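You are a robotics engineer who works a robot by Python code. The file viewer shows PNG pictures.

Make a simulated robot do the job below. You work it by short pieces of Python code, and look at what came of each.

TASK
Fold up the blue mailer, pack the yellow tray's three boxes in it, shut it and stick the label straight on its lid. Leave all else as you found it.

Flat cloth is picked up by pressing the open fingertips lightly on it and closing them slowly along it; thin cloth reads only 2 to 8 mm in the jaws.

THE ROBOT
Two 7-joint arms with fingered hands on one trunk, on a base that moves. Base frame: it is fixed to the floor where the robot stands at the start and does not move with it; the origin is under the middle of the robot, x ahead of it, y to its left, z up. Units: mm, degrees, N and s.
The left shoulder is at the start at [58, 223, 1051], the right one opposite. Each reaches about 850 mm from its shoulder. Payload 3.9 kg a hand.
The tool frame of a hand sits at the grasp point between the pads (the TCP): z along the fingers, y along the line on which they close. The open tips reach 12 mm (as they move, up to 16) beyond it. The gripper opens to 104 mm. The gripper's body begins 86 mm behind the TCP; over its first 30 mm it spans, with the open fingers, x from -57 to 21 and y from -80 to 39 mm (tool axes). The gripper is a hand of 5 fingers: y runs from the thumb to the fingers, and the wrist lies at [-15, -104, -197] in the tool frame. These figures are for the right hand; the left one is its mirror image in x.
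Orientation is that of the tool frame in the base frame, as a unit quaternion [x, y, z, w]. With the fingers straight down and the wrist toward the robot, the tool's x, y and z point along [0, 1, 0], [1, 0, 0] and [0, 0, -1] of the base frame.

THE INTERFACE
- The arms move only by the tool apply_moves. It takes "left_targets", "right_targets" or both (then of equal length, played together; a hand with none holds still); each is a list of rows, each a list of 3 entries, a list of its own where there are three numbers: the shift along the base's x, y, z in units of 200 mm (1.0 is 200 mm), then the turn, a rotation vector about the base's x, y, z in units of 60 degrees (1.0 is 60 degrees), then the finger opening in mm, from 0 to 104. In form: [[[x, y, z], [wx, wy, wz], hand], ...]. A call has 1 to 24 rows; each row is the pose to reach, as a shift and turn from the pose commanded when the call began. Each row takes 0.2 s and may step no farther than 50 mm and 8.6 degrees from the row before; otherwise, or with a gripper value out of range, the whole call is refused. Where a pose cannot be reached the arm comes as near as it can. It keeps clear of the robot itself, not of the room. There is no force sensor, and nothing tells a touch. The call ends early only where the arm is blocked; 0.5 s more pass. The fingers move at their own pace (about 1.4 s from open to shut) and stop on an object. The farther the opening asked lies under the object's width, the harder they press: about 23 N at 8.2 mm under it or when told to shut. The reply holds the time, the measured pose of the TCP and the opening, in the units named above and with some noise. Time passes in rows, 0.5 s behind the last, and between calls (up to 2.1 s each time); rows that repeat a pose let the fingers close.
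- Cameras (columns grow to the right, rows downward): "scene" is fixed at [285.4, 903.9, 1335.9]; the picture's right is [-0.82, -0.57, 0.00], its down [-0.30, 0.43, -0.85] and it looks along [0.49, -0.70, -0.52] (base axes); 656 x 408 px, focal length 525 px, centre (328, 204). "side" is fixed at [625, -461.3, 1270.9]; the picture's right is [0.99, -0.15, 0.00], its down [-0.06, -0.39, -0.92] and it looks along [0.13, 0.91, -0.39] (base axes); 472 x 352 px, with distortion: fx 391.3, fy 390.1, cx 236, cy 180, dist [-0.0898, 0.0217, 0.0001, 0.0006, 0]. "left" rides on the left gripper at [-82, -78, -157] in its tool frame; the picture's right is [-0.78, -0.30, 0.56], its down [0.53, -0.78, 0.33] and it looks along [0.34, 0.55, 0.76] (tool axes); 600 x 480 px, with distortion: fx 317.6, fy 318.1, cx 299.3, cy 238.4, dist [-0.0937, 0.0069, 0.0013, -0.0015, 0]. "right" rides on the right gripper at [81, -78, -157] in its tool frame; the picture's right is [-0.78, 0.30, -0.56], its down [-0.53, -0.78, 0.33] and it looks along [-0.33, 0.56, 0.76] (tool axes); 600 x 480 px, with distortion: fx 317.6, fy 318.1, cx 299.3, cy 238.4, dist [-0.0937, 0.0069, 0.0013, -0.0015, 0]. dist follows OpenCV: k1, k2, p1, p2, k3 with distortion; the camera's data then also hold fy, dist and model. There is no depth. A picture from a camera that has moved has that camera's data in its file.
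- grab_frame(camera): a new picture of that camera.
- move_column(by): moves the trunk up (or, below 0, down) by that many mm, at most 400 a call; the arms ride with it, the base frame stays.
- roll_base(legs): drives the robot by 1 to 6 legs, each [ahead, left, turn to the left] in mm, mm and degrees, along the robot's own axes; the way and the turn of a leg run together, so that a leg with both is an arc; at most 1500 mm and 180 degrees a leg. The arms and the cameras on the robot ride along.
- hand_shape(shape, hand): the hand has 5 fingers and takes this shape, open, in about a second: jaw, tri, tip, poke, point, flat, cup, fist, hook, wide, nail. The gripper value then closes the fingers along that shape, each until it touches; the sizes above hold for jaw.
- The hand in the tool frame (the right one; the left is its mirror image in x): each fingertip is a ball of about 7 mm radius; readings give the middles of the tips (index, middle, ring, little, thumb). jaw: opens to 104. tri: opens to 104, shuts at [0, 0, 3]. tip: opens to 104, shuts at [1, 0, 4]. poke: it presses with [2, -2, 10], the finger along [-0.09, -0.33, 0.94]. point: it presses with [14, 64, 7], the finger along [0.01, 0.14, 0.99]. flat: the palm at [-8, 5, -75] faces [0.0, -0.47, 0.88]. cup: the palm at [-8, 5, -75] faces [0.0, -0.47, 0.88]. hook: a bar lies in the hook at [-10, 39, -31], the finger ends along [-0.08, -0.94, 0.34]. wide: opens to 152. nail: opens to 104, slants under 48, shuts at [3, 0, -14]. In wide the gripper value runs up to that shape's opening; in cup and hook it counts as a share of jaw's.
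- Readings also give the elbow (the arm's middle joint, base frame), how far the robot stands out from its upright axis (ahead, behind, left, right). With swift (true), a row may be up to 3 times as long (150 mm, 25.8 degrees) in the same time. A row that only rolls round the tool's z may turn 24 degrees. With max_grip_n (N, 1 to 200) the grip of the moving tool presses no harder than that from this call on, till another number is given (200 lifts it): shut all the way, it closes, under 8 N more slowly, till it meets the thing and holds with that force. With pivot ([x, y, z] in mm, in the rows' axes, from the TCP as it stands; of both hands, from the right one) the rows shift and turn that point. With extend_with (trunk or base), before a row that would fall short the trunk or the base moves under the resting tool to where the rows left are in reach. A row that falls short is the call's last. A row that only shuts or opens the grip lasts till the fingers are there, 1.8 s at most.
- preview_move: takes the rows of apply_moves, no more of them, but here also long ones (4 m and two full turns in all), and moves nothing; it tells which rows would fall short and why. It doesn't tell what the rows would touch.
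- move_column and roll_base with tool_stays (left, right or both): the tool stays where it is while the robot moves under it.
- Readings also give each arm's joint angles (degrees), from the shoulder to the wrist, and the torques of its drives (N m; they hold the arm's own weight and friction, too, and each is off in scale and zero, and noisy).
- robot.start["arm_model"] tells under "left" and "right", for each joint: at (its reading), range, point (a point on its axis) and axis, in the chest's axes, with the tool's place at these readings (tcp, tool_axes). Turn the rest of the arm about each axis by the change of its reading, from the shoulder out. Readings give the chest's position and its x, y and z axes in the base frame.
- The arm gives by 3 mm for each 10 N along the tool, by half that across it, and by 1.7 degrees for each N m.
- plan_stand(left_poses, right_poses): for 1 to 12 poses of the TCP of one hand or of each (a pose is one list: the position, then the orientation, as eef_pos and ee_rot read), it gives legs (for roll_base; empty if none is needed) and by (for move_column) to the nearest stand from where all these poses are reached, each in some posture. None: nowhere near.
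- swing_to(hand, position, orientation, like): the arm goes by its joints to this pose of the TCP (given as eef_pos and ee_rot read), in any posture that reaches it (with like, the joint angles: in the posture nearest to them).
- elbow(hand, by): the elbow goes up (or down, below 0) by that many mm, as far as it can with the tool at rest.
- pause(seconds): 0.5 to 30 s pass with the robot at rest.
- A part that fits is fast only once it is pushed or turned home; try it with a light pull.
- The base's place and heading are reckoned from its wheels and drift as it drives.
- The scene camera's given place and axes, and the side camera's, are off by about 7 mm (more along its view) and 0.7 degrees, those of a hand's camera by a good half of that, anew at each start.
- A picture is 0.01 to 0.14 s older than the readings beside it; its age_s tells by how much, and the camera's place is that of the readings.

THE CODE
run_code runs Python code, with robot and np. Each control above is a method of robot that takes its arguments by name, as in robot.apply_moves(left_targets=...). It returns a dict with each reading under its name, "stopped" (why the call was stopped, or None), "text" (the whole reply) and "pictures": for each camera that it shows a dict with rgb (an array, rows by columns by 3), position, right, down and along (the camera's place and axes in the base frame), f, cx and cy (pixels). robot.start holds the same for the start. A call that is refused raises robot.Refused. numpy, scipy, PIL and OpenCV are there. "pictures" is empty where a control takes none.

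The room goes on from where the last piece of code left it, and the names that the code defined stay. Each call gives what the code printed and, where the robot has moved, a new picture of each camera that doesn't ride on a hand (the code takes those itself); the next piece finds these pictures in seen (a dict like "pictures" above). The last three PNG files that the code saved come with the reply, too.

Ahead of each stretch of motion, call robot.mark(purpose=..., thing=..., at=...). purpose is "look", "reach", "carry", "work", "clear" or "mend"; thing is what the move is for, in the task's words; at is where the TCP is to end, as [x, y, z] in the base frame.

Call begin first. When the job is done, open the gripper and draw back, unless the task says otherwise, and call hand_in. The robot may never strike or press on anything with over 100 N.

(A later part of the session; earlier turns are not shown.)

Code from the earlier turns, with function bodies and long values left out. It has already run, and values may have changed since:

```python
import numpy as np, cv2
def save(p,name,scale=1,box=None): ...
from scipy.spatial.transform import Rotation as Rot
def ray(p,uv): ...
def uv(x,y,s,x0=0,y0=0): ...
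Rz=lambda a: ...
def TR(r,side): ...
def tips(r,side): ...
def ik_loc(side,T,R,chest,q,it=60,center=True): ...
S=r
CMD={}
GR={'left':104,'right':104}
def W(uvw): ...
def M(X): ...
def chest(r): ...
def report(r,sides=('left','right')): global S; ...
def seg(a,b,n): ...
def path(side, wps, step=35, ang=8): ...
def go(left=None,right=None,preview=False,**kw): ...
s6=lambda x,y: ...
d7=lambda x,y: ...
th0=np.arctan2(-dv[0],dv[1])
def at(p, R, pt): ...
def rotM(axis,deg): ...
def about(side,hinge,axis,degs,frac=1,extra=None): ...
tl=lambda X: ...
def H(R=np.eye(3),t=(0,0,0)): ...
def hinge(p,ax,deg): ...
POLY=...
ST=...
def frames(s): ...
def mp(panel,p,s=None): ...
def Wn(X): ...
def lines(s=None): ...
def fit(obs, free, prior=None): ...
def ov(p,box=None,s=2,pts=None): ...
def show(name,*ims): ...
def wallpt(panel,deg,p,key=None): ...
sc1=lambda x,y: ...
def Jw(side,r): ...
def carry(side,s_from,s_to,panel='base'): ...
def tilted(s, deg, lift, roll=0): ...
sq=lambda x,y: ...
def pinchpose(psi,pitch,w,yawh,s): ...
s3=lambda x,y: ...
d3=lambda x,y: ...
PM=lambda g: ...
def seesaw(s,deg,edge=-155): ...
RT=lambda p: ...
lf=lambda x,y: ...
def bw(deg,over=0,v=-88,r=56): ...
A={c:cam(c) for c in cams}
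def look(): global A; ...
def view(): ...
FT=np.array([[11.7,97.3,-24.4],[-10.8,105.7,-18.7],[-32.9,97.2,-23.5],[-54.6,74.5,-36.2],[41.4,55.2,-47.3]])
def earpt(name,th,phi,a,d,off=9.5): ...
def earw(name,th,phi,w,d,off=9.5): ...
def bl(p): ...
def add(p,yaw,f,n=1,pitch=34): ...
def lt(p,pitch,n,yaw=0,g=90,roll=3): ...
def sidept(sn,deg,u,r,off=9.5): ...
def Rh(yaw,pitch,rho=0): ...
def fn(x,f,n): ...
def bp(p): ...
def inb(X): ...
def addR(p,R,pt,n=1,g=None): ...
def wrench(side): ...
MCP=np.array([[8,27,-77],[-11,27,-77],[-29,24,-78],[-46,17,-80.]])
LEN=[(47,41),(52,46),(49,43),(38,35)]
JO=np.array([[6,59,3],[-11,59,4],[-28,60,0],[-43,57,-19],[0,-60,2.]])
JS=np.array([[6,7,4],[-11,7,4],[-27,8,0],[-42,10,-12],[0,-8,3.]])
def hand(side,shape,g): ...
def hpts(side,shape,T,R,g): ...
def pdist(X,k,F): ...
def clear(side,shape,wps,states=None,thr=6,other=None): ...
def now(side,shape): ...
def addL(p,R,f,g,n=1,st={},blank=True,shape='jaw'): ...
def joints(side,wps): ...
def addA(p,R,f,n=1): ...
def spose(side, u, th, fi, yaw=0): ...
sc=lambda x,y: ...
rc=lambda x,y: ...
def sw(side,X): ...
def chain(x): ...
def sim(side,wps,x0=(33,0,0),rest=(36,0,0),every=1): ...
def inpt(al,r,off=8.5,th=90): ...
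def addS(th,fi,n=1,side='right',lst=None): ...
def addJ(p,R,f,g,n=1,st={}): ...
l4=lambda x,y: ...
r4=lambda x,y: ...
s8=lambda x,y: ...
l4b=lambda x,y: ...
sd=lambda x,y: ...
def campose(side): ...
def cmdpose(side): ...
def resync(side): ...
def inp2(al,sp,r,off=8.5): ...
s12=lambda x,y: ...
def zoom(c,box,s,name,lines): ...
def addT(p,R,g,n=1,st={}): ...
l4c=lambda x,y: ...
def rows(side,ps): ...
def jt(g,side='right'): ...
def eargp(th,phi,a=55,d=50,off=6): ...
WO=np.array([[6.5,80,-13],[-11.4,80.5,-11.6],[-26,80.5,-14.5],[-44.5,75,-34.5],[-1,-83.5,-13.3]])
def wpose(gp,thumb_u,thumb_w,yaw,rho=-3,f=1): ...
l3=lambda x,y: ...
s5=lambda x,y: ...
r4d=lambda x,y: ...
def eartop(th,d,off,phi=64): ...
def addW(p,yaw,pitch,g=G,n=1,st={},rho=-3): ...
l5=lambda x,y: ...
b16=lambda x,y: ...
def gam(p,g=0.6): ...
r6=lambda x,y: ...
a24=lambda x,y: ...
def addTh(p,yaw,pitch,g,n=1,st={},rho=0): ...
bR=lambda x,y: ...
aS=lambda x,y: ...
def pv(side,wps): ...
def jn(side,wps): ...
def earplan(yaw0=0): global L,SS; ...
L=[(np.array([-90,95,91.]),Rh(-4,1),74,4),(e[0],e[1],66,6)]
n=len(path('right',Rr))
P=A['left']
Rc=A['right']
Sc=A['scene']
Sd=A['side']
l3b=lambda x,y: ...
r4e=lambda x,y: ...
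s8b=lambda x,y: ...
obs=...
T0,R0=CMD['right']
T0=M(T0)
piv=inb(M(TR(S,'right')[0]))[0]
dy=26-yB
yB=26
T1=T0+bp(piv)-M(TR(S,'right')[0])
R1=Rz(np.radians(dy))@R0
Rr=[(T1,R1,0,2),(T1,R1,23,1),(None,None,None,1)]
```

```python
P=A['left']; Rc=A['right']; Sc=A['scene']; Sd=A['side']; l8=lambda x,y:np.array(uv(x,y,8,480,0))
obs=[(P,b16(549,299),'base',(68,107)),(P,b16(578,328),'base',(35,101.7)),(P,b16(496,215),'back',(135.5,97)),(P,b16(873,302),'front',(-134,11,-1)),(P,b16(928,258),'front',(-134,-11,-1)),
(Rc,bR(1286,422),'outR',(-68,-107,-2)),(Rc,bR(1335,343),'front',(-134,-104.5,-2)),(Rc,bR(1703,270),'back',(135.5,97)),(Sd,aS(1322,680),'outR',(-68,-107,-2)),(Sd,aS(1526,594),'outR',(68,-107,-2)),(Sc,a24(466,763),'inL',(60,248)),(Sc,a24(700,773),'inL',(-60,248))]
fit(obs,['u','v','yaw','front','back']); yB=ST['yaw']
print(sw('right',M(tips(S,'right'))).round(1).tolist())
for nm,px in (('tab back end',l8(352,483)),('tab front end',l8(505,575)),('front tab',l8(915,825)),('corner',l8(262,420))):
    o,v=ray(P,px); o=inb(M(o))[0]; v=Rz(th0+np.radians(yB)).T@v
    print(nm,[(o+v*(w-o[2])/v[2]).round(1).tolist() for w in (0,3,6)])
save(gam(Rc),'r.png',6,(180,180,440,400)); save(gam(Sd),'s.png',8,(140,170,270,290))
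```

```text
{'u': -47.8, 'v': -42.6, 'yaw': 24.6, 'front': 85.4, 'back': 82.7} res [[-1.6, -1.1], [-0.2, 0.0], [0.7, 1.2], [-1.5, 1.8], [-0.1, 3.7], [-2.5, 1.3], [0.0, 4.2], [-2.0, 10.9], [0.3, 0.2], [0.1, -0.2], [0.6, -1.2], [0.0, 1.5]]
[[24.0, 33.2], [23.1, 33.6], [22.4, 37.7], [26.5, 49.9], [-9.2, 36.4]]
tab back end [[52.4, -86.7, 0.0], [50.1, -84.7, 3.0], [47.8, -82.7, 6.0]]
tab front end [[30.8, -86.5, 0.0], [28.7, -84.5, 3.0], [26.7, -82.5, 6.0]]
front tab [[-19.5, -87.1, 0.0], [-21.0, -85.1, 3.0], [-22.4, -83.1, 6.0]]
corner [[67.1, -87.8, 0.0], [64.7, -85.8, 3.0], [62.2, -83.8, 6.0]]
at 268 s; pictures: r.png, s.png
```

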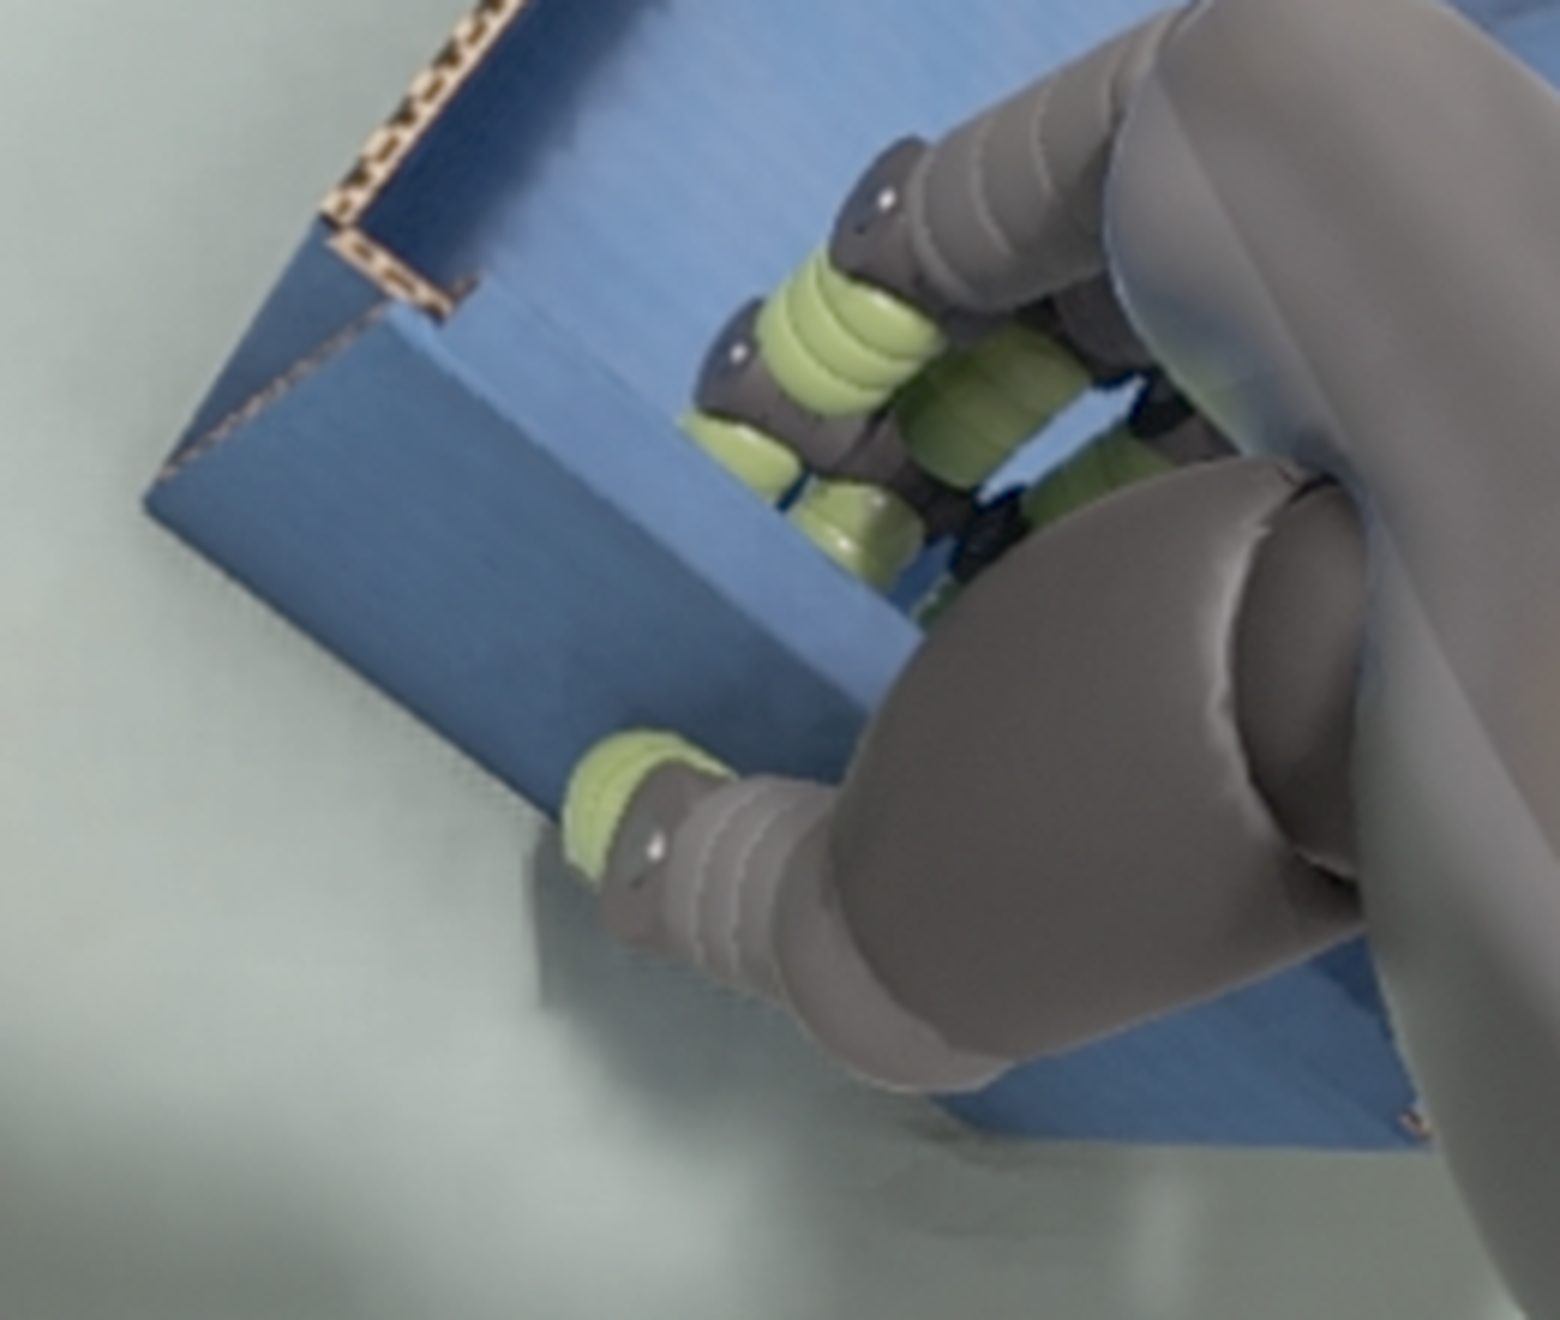

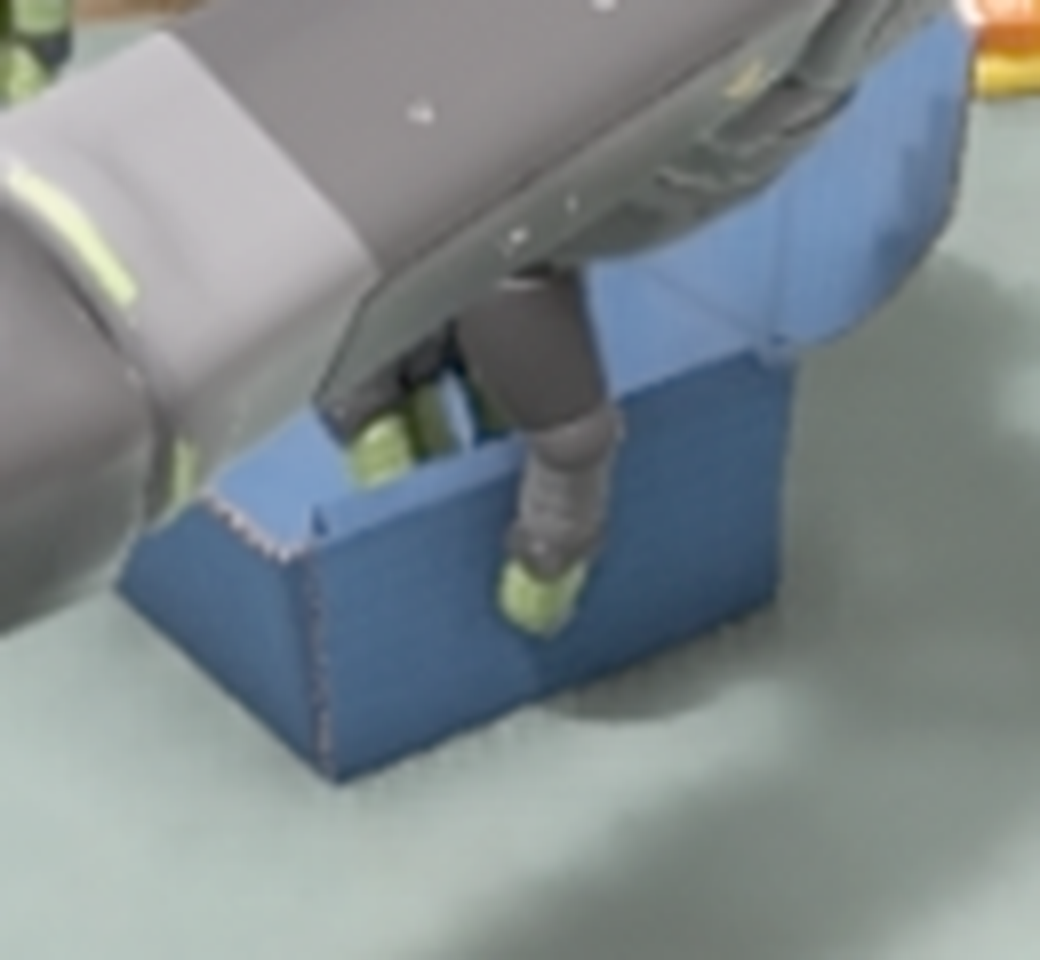

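```python
def armpts(side):
    T,R=TR(S,side); wr=M(T+R@np.array([15 if side=='left' else -15,-104,-197])); el=M(np.array(S[side+'_elbow'],float))
    X,r_,n_=now(side,'jaw'); F=np.linspace(wr,el,30); return np.vstack([X,F]),np.r_[r_,np.full(30,52.)]
ST.update(outR=90,spR=62,inR=103)
tr=inb(M(tips(S,'right'))); print(tr.round(1).tolist(), inb(M(np.array(S['right_elbow'],float))).round())
sv=tr[4,1]+8   # blank v of the crease line as told by the right thumb
print('crease v',sv)
L=[];SS=[]
def addF(p,yaw,pitch,g,n=1,rho=0,f=0,st={}):
    R=Rh(yB+yaw,pitch,rho); t=jt(g,'left'); T=at(bp(p),R,t[f]); L.append((T,R,g,n)); SS.append(st); print(inb(T+t@(Rz(th0).T@R).T).round().tolist())
addF([-30,70,104],-14,9,55,2); addF([-62,-50,104],-24,18,44,3,3); addF([-55,sv+6.5,96],-24,22,40,2,4); addF([-55,sv+6.5,85],-24,22,40,1,4)
n0=len(L); addF([-55,sv+6.5,72],-24,22,40,2,4)
clear('left','jaw',L,SS,thr=22,other=armpts('right')); go(left=L,preview=True); joints('left',L)
```

```text
[[-22.2, -83.0, 32.2], [-4.7, -83.9, 32.6], [13.1, -84.6, 36.7], [25.9, -80.5, 48.9], [-11.6, -116.2, 35.4]] [[-286. -236.  204.]]
crease v -108.18565084817628
[[-30.0, 70.0, 104.0], [-26.0, 86.0, 103.0], [-21.0, 102.0, 108.0], [-21.0, 118.0, 123.0], [-96.0, 93.0, 94.0]]
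[[-62.0, -50.0, 104.0], [-55.0, -35.0, 104.0], [-49.0, -20.0, 109.0], [-47.0, -5.0, 124.0], [-111.0, -21.0, 87.0]]
[[-55.0, -102.0, 96.0], [-48.0, -86.0, 97.0], [-42.0, -71.0, 102.0], [-41.0, -56.0, 117.0], [-99.0, -74.0, 77.0]]
[[-55.0, -102.0, 85.0], [-48.0, -86.0, 86.0], [-42.0, -71.0, 91.0], [-41.0, -56.0, 106.0], [-99.0, -74.0, 66.0]]
[[-55.0, -102.0, 72.0], [-48.0, -86.0, 73.0], [-42.0, -71.0, 78.0], [-41.0, -56.0, 93.0], [-99.0, -74.0, 53.0]]
0 wp 0 {}
1 wp 0 {}
2 wp 1 {}
3 wp 1 {}
4 wp 1 {}
5 wp 2 {'hand': (4.2, 'm2')}
6 wp 2 {'hand': (-5.9, 'r2'), 'front': (18.6, 't2'), 'spR': (14.8, 'i2'), 'inR': (15.5, 'i2'), 'outR': (19.7, 'i2')}
7 wp 3 {'front': (16.2, 't2'), 'earRF': (13.5, 'i2'), 'outR': (9.2, 'i2'), 'spR': (3.8, 'i2'), 'inR': (4.6, 'i2'), 'hand': (-7.9, 'r2')}
8 wp 4 {'front': (15.1, 'i2'), 'earRF': (7.2, 'i2'), 'outR': (3.4, 'i2'), 'spR': (-2.7, 'i2'), 'inR': (-1.8, 'i2'), 'hand': (-9.1, 'r2')}
9 wp 4 {'front': (12.3, 'i2'), 'earRF': (1.1, 'i2'), 'outR': (-1.0, 'i2'), 'spR': (-7.2, 'i2'), 'inR': (-6.1, 'i2'), 'hand': (-10.8, 'r1')}
10 rows: every row is in reach
left fingertips at the last pose, as now bent (base frame): [[636.0, 162.0, 899.0], [634.0, 179.0, 900.0], [632.0, 195.0, 905.0], [628.0, 208.0, 918.0], [561.0, 163.0, 871.0]]
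0 [102, 12, -112, 133, 55, -100, 139] 0.0 [-142.  272.  393.]
1 [103, 7, -112, 131, 52, -101, 137] 0.0 [-140.  243.  398.]
2 [102, 1, -112, 125, 50, -102, 134] 0.0 [-138.  207.  392.]
3 [99, -5, -111, 118, 46, -103, 129] 0.0 [-140.  177.  378.]
4 [95, -9, -109, 112, 41, -104, 122] 0.0 [-143.  152.  355.]
5 [90, -11, -107, 105, 34, -106, 116] 0.0 [-146.  142.  325.]
6 [81, -12, -102, 99, 24, -108, 106] 0.0 [-154.  134.  281.]
7 [73, -11, -98, 98, 14, -109, 99] 0.0 [-165.  141.  236.]
8 [55, -10, -85, 98, -8, -110, 80] 0.0 [-209.  144.  153.]
9 [27, -17, -65, 97, -39, -97, 53] 0.0 [-325.  110.   70.]
at 268 s; pictures: scene, side
```

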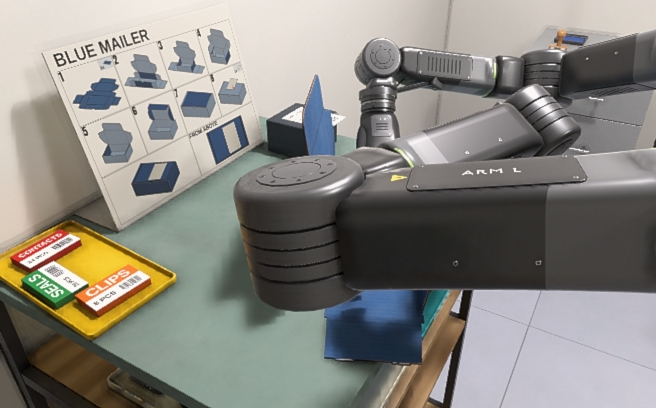

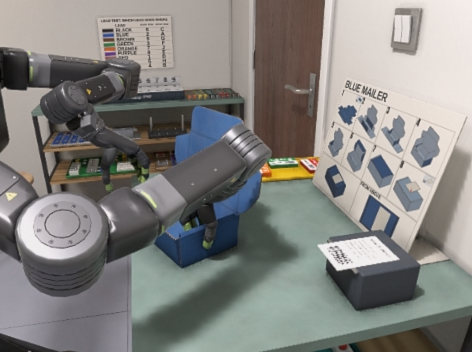

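```python
print(ST); print({k:np.array(v).tolist() for k,v in POLY.items()}); print(JS,JO,WO,FT)
look()
print(S['text'])
```

```text
{'u': -47.75021433036025, 'v': -42.63264218434267, 'w': 0, 'yaw': 24.643434366989872, 'tilt': 0, 'roll': 0, 'front': 85.43170161562976, 'back': 82.68028403511705, 'lid': -1.2805912654335536, 'tuck': 0, 'earLF': 3.323012404194699, 'earRF': 90, 'earLB': 63.58140547454343, 'earRB': 90, 'outL': 0, 'outR': 90, 'spL': 0, 'spR': 62, 'inL': 0, 'inR': 103, 'dustL': 0, 'dustR': 0}
{'base': [[-68, -107], [68, -107], [68, 107], [-68, 107]], 'front': [[-68.0, -104.5], [-134.0, -104.5], [-134.0, -11.0], [-124.0, 0.0], [-134.0, 11.0], [-134.0, 104.5], [-68.0, 104.5]], 'back': [[68.0, -104.5], [135.5, -104.5], [135.5, 104.5], [68.0, 104.5]], 'lid': [[135.5, -97.0], [264.0, -97.0], [264.0, 97.0], [135.5, 97.0]], 'tuck': [[264, -93], [308, -91], [320, -85], [326, -73], [326, 73], [320, 85], [308, 91], [264, 93]], 'earLF': [[-70.5, 104.5], [-70.5, 164.0], [-73.0, 166.7], [-116.5, 166.7], [-129.5, 142.5], [-131.5, 104.5]], 'slotLF': [[-21.0, 99.0], [-49.0, 99.0], [-49.0, 104.5], [-21.0, 104.5]], 'earLB': [[70.5, 104.5], [70.5, 164.0], [73.0, 166.7], [116.5, 166.7], [129.5, 142.5], [131.5, 104.5]], 'slotLB': [[21.0, 99.0], [49.0, 99.0], [49.0, 104.5], [21.0, 104.5]], 'outL': [[-68, 107], [-68, 176], [68, 176], [68, 107]], 'spL': [[-64, 176], [-64, 183], [64, 183], [64, 176]], 'inL': [[-64, 183], [-60, 248], [-47, 248], [-46, 251], [-24, 251], [-23, 248], [23, 248], [24, 251], [46, 251], [47, 248], [60, 248], [64, 183]], 'dustL': [[135.5, 97.0], [136.0, 99.0], [140.0, 110.0], [150.0, 125.0], [169.0, 142.0], [192.7, 155.3], [236.0, 155.3], [258.5, 97.0]], 'earRF': [[-70.5, -104.5], [-70.5, -164.0], [-73.0, -166.7], [-116.5, -166.7], [-129.5, -142.5], [-131.5, -104.5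]], 'slotRF': [[-21.0, -99.0], [-49.0, -99.0], [-49.0, -104.5], [-21.0, -104.5]], 'earRB': [[70.5, -104.5], [70.5, -164.0], [73.0, -166.7], [116.5, -166.7], [129.5, -142.5], [131.5, -104.5]], 'slotRB': [[21.0, -99.0], [49.0, -99.0], [49.0, -104.5], [21.0, -104.5]], 'outR': [[-68, -107], [-68, -176], [68, -176], [68, -107]], 'spR': [[-64, -176], [-64, -183], [64, -183], [64, -176]], 'inR': [[-64, -183], [-60, -248], [-47, -248], [-46, -251], [-24, -251], [-23, -248], [23, -248], [24, -251], [46, -251], [47, -248], [60, -248], [64, -183]], 'dustR': [[135.5, -97.0], [136.0, -99.0], [140.0, -110.0], [150.0, -125.0], [169.0, -142.0], [192.7, -155.3], [236.0, -155.3], [258.5, -97.0]]}
[[  6.   7.   4.]
 [-11.   7.   4.]
 [-27.   8.   0.]
 [-42.  10. -12.]
 [  0.  -8.   3.]] [[  6.  59.   3.]
 [-11.  59.   4.]
 [-28.  60.   0.]
 [-43.  57. -19.]
 [  0. -60.   2.]] [[  6.5  80.  -13. ]
 [-11.4  80.5 -11.6]
 [-26.   80.5 -14.5]
 [-44.5  75.  -34.5]
 [ -1.  -83.5 -13.3]] [[ 11.7  97.3 -24.4]
 [-10.8 105.7 -18.7]
 [-32.9  97.2 -23.5]
 [-54.6  74.5 -36.2]
 [ 41.4  55.2 -47.3]]
time_s: 268.3
left_eef_pos: [502.3, 377.8, 907.7]
left_ee_rot: [0.532, 0.847, -0.003, 0.002]
left_grip_width: 66.2
left_shape: wide
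left_fingertips: [[-6.2, 39.1, 3.6], [11.1, 39.4, 4.3], [27.1, 40.9, 0.1], [41.7, 43.3, -12.1], [0.0, -39.7, 2.2]]
left_joint angles: [82.0, 22.2, -95.7, 135.8, 48.1, -115.0, 128.7]
left_joint torques: [13.78, -1.01, 5.51, 1.51, -0.41, -0.34, -0.18]
left_elbow: [480.2, 641.6, 1113.4]
right_eef_pos: [660.4, 182.4, 859.9]
right_ee_rot: [-0.315, 0.949, -0.019, 0.008]
right_grip_width: 21.2
right_shape: jaw
right_fingertips: [[6.3, 19.1, 4.4], [-10.9, 16.1, 4.2], [-28.5, 13.0, 0.3], [-41.7, 14.9, -12.0], [0.0, -15.2, 2.6]]
right_joint angles: [61.0, 31.1, -56.0, 77.4, 94.8, -94.7, -81.9]
right_joint torques: [16.34, 2.95, 5.64, 4.71, 0.81, 0.06, 0.09]
right_elbow: [490.0, -69.0, 1026.9]
right joints allow a turn about the tool's z of: [160.0, -110.0]
trunk travel left (down, up): [-286.0, 106.0]
robot x, y, heading: [184.6, 283.7, 4.7]
stands out: [590.0, 376.0, 395.0, 459.0]
chest position: [166.4, 282.1, 1169.2]
chest axes: [[0.9955, 0.0838, -0.0442], [-0.0838, 0.9965, 0.0005], [0.0441, 0.0032, 0.999]]
at 268 s; pictures: a.png, b.png
```

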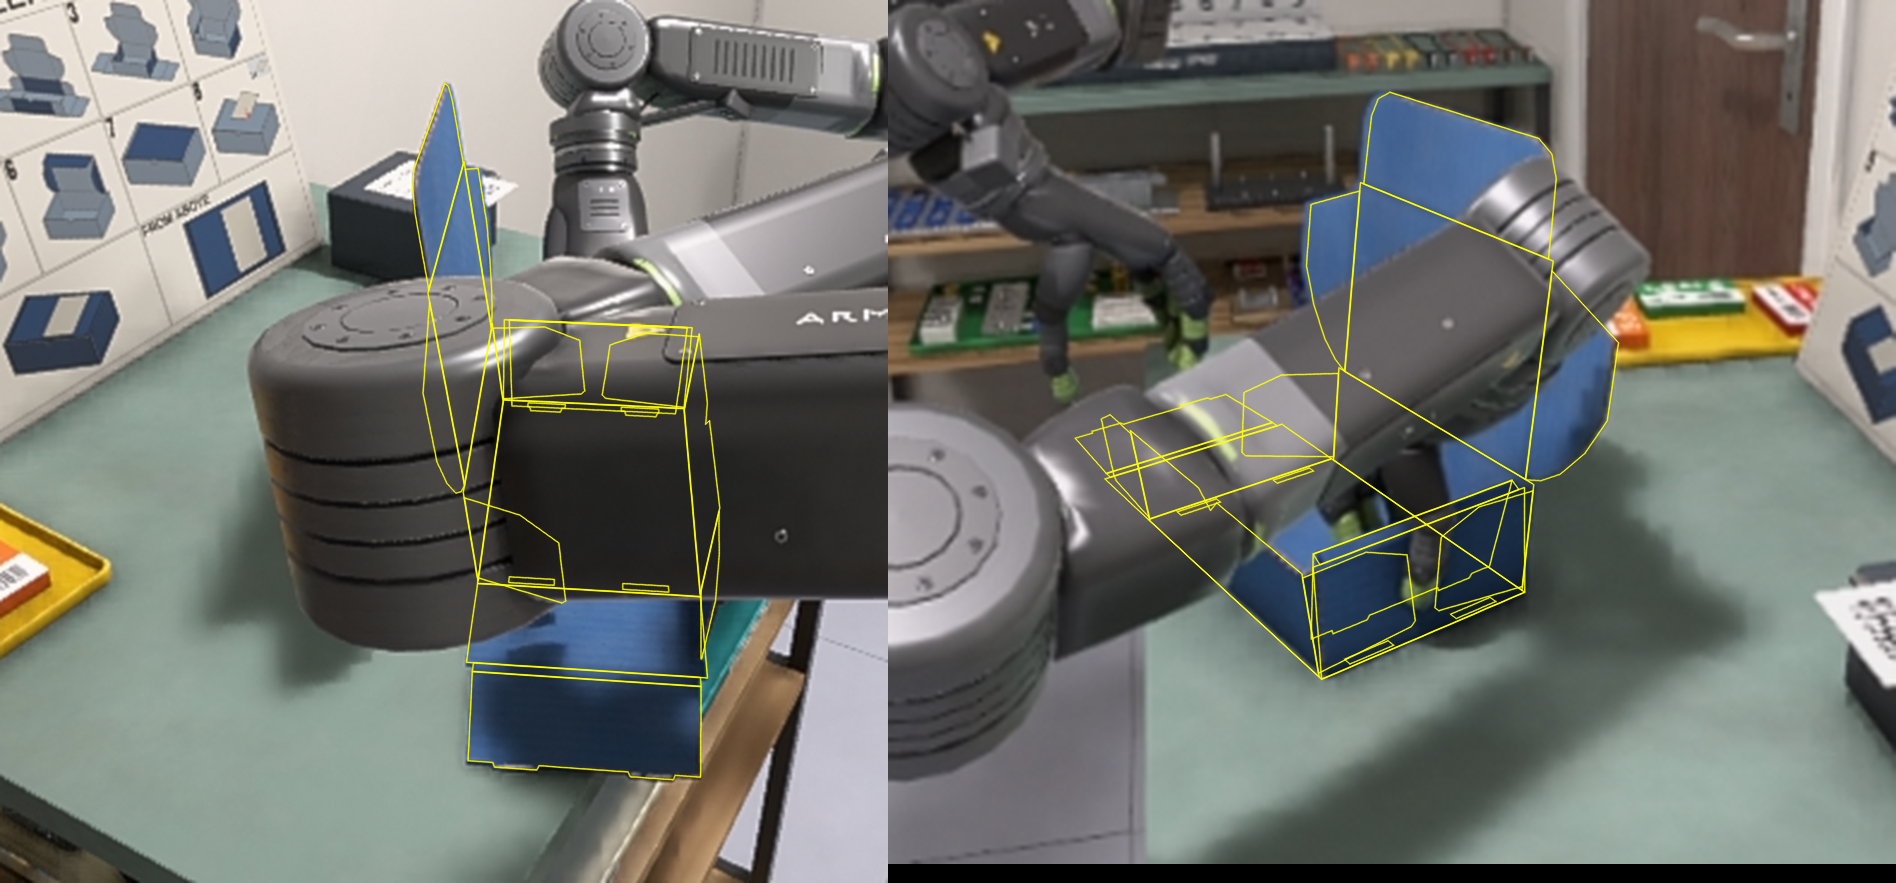

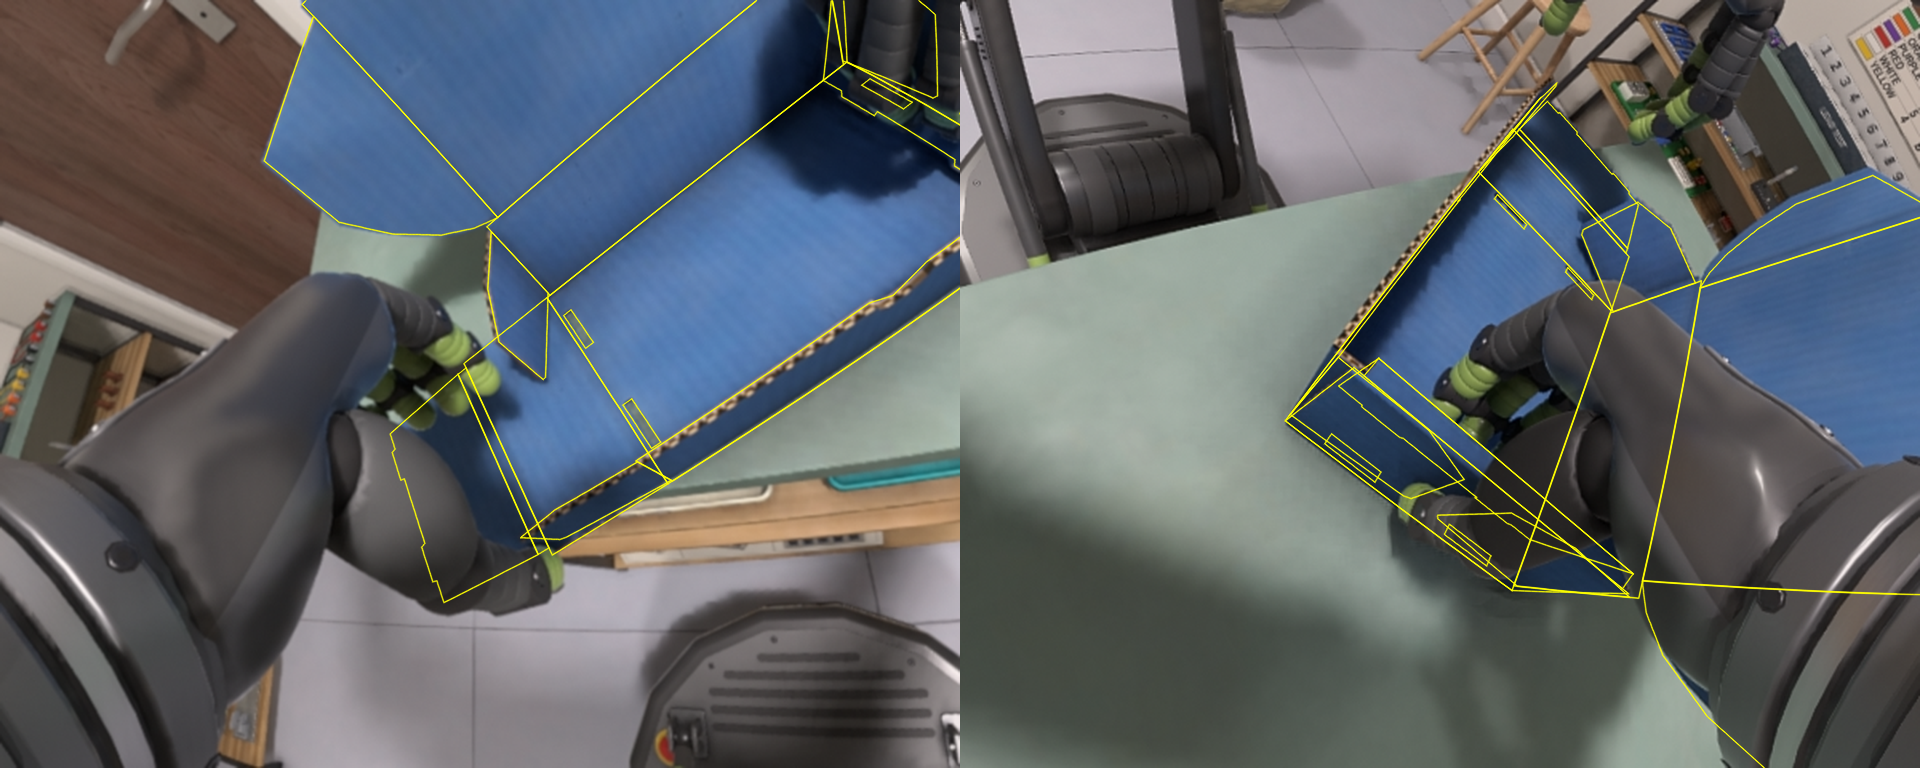

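```python
def campts(side,T,R):
    sg=-1 if side=='left' else 1
    P_=np.array([[sg*81,-78,-157],[sg*60,-85,-165],[sg*40,-90,-170]],float); return P_@(Rz(th0).T@R).T+T,np.full(3,24.)
XR,rR=armpts('right'); Tr,Rr_=TR(S,'right'); c,rc=campts('right',M(Tr),Rr_); XR=np.vstack([XR,c]); rR=np.r_[rR,rc]
q0=np.array(S['left_joint angles'],float); F=frames(ST)
res=[]
for yaw in (-20,-12,-5,2,10):
  for pitch in (15,22,30,38):
    for rho in (-8,0,8,16):
      g=40; R=Rh(yB+yaw,pitch,rho); t=jt(g,'left'); T=at(bp([-56,sv+6.5,74]),R,t[0])
      X,r_,n_=hpts('left','jaw',T,R,g); c,rc=campts('left',T,R)
      D=(np.linalg.norm(X[:,None]-XR,axis=2)-rR).min(1)-r_; dc=((np.linalg.norm(c[:,None]-XR,axis=2)-rR).min(1)-rc).min()
      q,e,el=ik_loc('left',W(T),R,chest(S),q0)
      tp=inb(T+t@(Rz(th0).T@R).T)
      res.append((yaw,pitch,rho,round(D.min(),1),str(n_[D.argmin()]),round(dc),round(e,1),q.round().astype(int).tolist(),tp[1].round().tolist(),tp[4].round().tolist()))
for r_ in res:
    if r_[3]>3 and r_[6]<3: print(r_)
```

```text
(-20, 38, 0, np.float64(4.2), 'm1', 65, np.float64(0.0), [20, -15, -70, 93, -60, -87, 65], [-50.0, -86.0, 74.0], [-95.0, -81.0, 41.0])
(-20, 38, 8, np.float64(4.9), 'r2', 65, np.float64(0.0), [21, -17, -70, 91, -60, -89, 58], [-50.0, -86.0, 76.0], [-94.0, -77.0, 42.0])
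(-20, 38, 16, np.float64(5.8), 'r2', 68, np.float64(0.0), [22, -18, -71, 89, -61, -91, 51], [-50.0, -86.0, 78.0], [-92.0, -73.0, 44.0])
(-12, 30, 8, np.float64(3.1), 'm1', 23, np.float64(1.1), [47, -19, -85, 85, -26, -115, 77], [-52.0, -85.0, 76.0], [-101.0, -82.0, 48.0])
(-12, 38, -8, np.float64(4.2), 'm1', 44, np.float64(0.0), [19, -19, -69, 88, -65, -90, 76], [-52.0, -85.0, 71.0], [-99.0, -91.0, 40.0])
(-12, 38, 0, np.float64(6.4), 'm1', 42, np.float64(0.0), [20, -21, -69, 86, -65, -92, 69], [-52.0, -85.0, 74.0], [-98.0, -87.0, 41.0])
(-12, 38, 8, np.float64(8.9), 'm1', 44, np.float64(0.0), [21, -22, -70, 83, -65, -95, 62], [-52.0, -85.0, 76.0], [-97.0, -82.0, 42.0])
at 268 s; pictures: none, as the robot has not moved
```

```python
print(MCP,LEN)
_hand0=hand
PT=np.array([14,63,0.])
def hand(side,shape,g):
    if shape!='point': return _hand0(side,shape,g)
    caps=[('i1',MCP[0],(MCP[0]+PT)/2,10,9),('i2',(MCP[0]+PT)/2,PT,9,7)]
    for i in range(4):
        a=MCP[i]; caps+=[('palm',a-[0,6,4],np.array([-15+(a[0]+19)*.45,-48,-130]),14,20)]
        if i: k=np.array([a[0],min(a[1]-5,20),-21.]); caps+=[('f',a,k,10,9),('f',k,k+[0,-25,-15],9,8)]
    caps+=[('t1',np.array([-3,-38,-92.]),np.array([12,-20,-45.]),17,12),('t2',np.array([12,-20,-45.]),np.array([0,10,-22.]),11,9),('wrist',np.array([-15,-62,-145.]),np.array([-15,-104,-197.]),34,52),('cam',np.array([0,-78,-160.]),np.array([70,-82,-165.]),9,9),('cam',np.array([84,-84,-166.]),np.array([85,-85,-167.]),22,22)]
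    P_=[];r_=[];n_=[]
    for nm,a,b,r0,r1 in caps:
        k=max(2,int(np.linalg.norm(b-a)/5)); P_.append(np.linspace(a,b,k)); r_.append(np.linspace(r0,r1,k)); n_+=[nm]*k
    P_=np.vstack(P_); return (P_*[-1,1,1] if side=='left' else P_),np.concatenate(r_),np.array(n_)
PL=PT*[-1,1,1]
for yaw in (-45,-35,-25,-15):
  for pitch in (0,8,16):
    for rho in (-8,0,8):
      R=Rh(yB+yaw,pitch,rho); T=at(bp([-55,sv+6.5,74]),R,PL)
      X,r_,n_=hpts('left','point',T,R,0)
      D=(np.linalg.norm(X[:,None]-XR,axis=2)-rR).min(1)-r_
      q,e,el=ik_loc('left',W(T),R,chest(S),q0)
      if D.min()>5: print(yaw,pitch,rho,round(D.min(),1),n_[D.argmin()],round(e,1),q.round().astype(int).tolist(),M(el).round())
```

```text
[[  8.  27. -77.]
 [-11.  27. -77.]
 [-29.  24. -78.]
 [-46.  17. -80.]] [(47, 41), (52, 46), (49, 43), (38, 35)]
-45 0 -8 14.8 i1 0.0 [77, 9, -91, 111, 39, -80, 87] [-148.  253.  261.]
-45 0 0 19.1 i1 0.0 [84, 4, -97, 109, 43, -84, 89] [-139.  223.  296.]
-45 0 8 23.4 i2 0.0 [90, -2, -101, 105, 47, -87, 89] [-137.  190.  326.]
-45 8 -8 18.9 i1 0.0 [69, 9, -89, 115, 23, -84, 86] [-164.  256.  214.]
-45 8 0 22.3 i2 0.0 [76, 5, -95, 112, 27, -89, 89] [-149.  229.  252.]
-45 8 8 25.0 f 0.0 [83, -1, -101, 110, 33, -92, 90] [-141.  199.  288.]
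-45 16 -8 23.1 i2 0.0 [55, 9, -84, 116, 5, -86, 79] [-202.  257.  150.]
-45 16 0 24.7 f 0.0 [61, 6, -90, 115, 8, -92, 80] [-182.  237.  177.]
-45 16 8 25.6 f 0.0 [69, 2, -96, 112, 12, -97, 81] [-164.  214.  212.]
-35 0 -8 18.1 i1 0.0 [80, 4, -95, 109, 39, -86, 101] [-142.  223.  276.]
-35 0 0 21.8 i2 0.0 [88, -2, -100, 106, 46, -89, 101] [-138.  190.  315.]
-35 0 8 25.5 i2 0.0 [93, -8, -103, 101, 52, -91, 100] [-141.  158.  342.]
-35 8 -8 22.5 i2 0.0 [72, 3, -93, 112, 24, -93, 99] [-156.  221.  230.]
-35 8 0 25.2 i2 0.0 [81, -2, -100, 109, 32, -95, 102] [-143.  191.  278.]
-35 8 8 28.1 i2 0.0 [88, -8, -104, 105, 40, -96, 103] [-143.  159.  314.]
-35 16 -8 26.6 i2 0.0 [54, 3, -86, 113, 1, -97, 86] [-204.  219.  144.]
-35 16 0 28.4 i2 0.0 [66, -1, -95, 110, 11, -102, 93] [-170.  197.  201.]
-35 16 8 30.6 i2 0.0 [77, -6, -103, 107, 22, -103, 98] [-152.  168.  256.]
-25 0 -8 21.2 i1 0.0 [84, -2, -98, 106, 42, -92, 113] [-141.  190.  293.]
-25 0 0 24.1 i2 0.0 [90, -8, -102, 101, 51, -93, 112] [-142.  158.  330.]
-25 0 8 27.2 i2 0.0 [94, -13, -104, 95, 58, -94, 109] [-149.  127.  352.]
-25 8 -8 25.5 i2 0.0 [76, -3, -98, 108, 28, -99, 112] [-151.  182.  253.]
-25 8 0 27.6 i2 0.0 [85, -9, -103, 103, 39, -99, 114] [-146.  152.  302.]
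-25 8 8 30.0 i2 0.0 [91, -14, -106, 98, 47, -100, 112] [-151.  123.  330.]
-25 16 -8 29.3 i2 0.0 [57, -4, -89, 108, 1, -106, 96] [-197.  181.  158.]
-25 16 0 30.8 i2 0.0 [75, -9, -101, 104, 22, -107, 109] [-159.  153.  244.]
-25 16 8 31.5 i2 0.0 [84, -14, -107, 100, 34, -107, 111] [-155.  123.  292.]
-15 0 -8 23.8 i2 0.0 [86, -8, -100, 101, 47, -96, 123] [-144.  157.  307.]
-15 0 0 23.1 cam 0.0 [92, -13, -103, 95, 56, -96, 121] [-149.  128.  339.]
-15 8 -8 28.0 i2 0.0 [80, -10, -101, 102, 35, -103, 124] [-152.  144.  276.]
-15 8 0 28.0 cam 0.0 [88, -15, -105, 96, 46, -102, 123] [-154.  117.  316.]
-15 8 8 10.0 cam 0.0 [92, -20, -107, 91, 54, -103, 119] [-162.   92.  336.]
-15 16 -8 31.3 i2 0.0 [66, -11, -96, 100, 12, -113, 113] [-180.  141.  200.]
-15 16 0 31.5 i2 0.0 [80, -16, -105, 96, 33, -110, 121] [-162.  111.  276.]
-15 16 8 23.9 cam 0.0 [86, -21, -109, 91, 43, -109, 119] [-167.   86.  306.]
at 268 s; pictures: none, as the robot has not moved
```

```python
L=[];SS=[]
def addP(p,yaw,pitch,rho=0,n=1,side='left',lst=None,g=None,blank=True):
    R=Rh((yB if blank else 0)+yaw,pitch,rho); (L if lst is None else lst).append((at(bp(p) if blank else p,R,PT*([-1,1,1] if side=='left' else 1)),R,g,n)); SS.append({})
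addP([-25,60,100],-14,0,0,2); addP([-56,-70,100],-28,-3,0,3); addP([-55,sv+6.5,88],-30,-4,0,2)
clear('left','point',L,SS,thr=18,other=(XR,rR)); go(left=L,preview=True); joints('left',L)
```

```text
0 wp 0 {}
1 wp 0 {}
2 wp 1 {}
3 wp 1 {}
4 wp 1 {'hand': (13.6, 'i2')}
5 wp 2 {'hand': (14.3, 'i2'), 'spR': (17.9, 'i2'), 'inR': (17.6, 'i2')}
6 wp 2 {'spR': (6.8, 'i2'), 'inR': (7.6, 'i2'), 'hand': (15.9, 'i2'), 'outR': (12.0, 'i2'), 'earRF': (16.5, 'i2')}
7 rows: every row is in reach
left fingertips at the last pose, as now bent (base frame): [[601.0, 169.0, 908.0], [601.0, 186.0, 908.0], [602.0, 202.0, 912.0], [605.0, 217.0, 924.0], [521.0, 176.0, 915.0]]
0 [102, 13, -110, 133, 59, -97, 138] 0.0 [-144.  279.  395.]
1 [104, 9, -109, 130, 60, -95, 134] 0.0 [-141.  255.  402.]
2 [102, 5, -107, 124, 60, -93, 127] 0.0 [-139.  233.  397.]
3 [101, 2, -104, 117, 60, -90, 120] 0.0 [-138.  212.  388.]
4 [98, -2, -102, 110, 59, -88, 112] 0.0 [-138.  190.  376.]
5 [96, -3, -101, 106, 58, -88, 109] 0.0 [-138.  183.  364.]
6 [94, -5, -100, 102, 57, -87, 105] 0.0 [-138.  176.  351.]
at 268 s; pictures: scene, side
```

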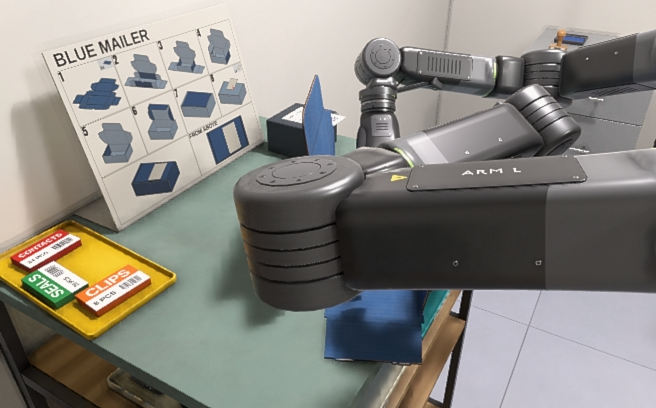

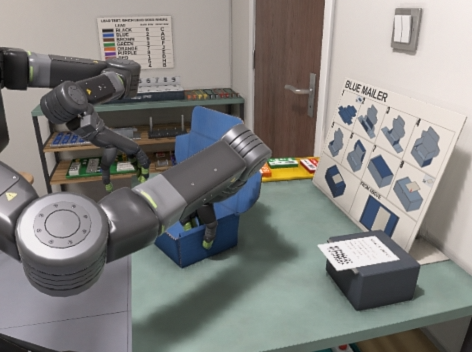

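```python
robot.mark(purpose='reach',thing='blue mailer: top of the right side wall',at=W(L[-1][0]).tolist())
r=robot.hand_shape(shape='point',hand='left'); report(r,('left',)); print(r['left_fingertips'],r['left_grip_width'])
```

```text
left tcp [-158.84   68.06   85.11] err [-0.15  0.45 -1.26] 0.4deg g 0.0 q [  82.   22.  -96.  136.   48. -115.  129.] tq [14.34, -0.7, 5.33, 1.21, -0.4, -0.24, -0.21]
   tips [[-92.2, 78.5, 85.6], [-170.2, 75.6, 138.1], [-178.1, 87.7, 143.7], [-182.4, 99.0, 145.5], [-121.2, 61.9, 112.8]]
[[-14.0, 66.0, -0.6], [10.7, -8.1, -53.0], [24.8, -11.2, -58.7], [36.9, -11.2, -60.6], [-19.3, 32.9, -27.7]] 0.0
at 270 s; pictures: scene, side
```

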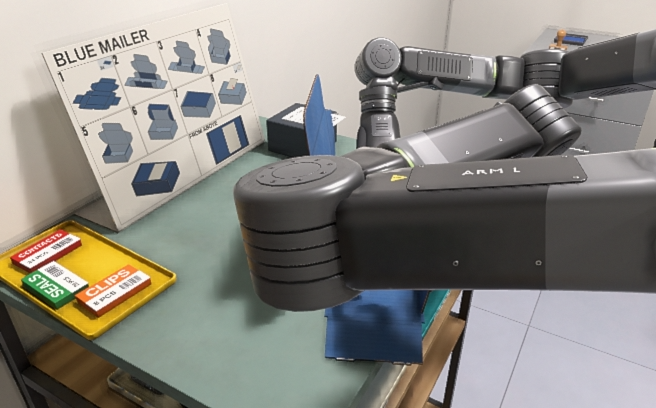

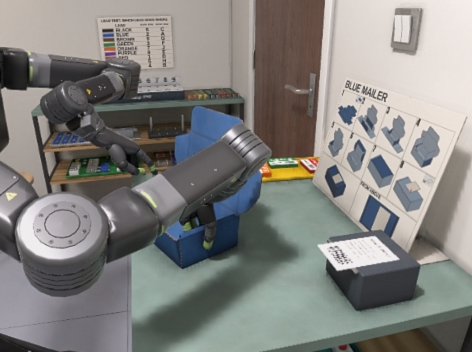

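```python
PT=np.array([14,64.5,-.3]); GR['left']=104; L=[];SS=[]
addP([-25,60,100],-14,0,0,2); addP([-56,-70,100],-28,-3,0,3); addP([-55,sv+6.5,88],-30,-4,0,2)
robot.mark(purpose='reach',thing='blue mailer: top of the right side wall',at=W(L[-1][0]).tolist())
r=go(left=L); print(S['left_fingertips']); print(inb(M(tips(S,'left'))).round(1).tolist())
look(); save(gam(A['left'],.55),'l.png',2.5)
```

```text
left tcp [-118.55 -138.22   92.51] err [-0.44 -0.18  0.31] 0.2deg g 0.0 q [ 85.  -4. -93. 102.  50. -95. 100.] tq [15.76, -1.0, 7.28, 0.77, -0.57, 0.13, -0.17]
   tips [[-57.7, -157.6, 88.4], [-119.9, -128.8, 150.7], [-121.4, -112.3, 155.1], [-119.8, -101.0, 160.4], [-87.5, -159.2, 117.4]]
right tcp [ -16.58 -141.72   39.41] err [ 1.83 -0.6   1.03] 0.2deg g 19.9 q [ 61.  31. -56.  77.  95. -94. -82.] tq [16.28, 2.56, 5.13, 4.24, 0.6, 0.22, 0.12]
   tips [[-32.3, -128.2, 34.5], [-15.7, -122.4, 34.6], [0.7, -115.6, 38.7], [10.6, -106.6, 51.0], [-7.0, -157.2, 38.0]]
  >> left joints allow a turn about the tool's z of: [180.0, -70.0]
[[-13.8, 62.5, -0.3], [9.3, -6.3, -57.9], [25.5, -9.6, -62.1], [36.9, -9.4, -67.4], [-18.1, 31.0, -27.1]]
[[-57.0, -100.4, 88.4], [-101.5, -48.2, 150.7], [-96.0, -32.6, 155.1], [-89.8, -23.0, 160.4], [-84.7, -89.4, 117.4]]
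at 273 s; pictures: scene, side, a.png, b.png, l.png
```

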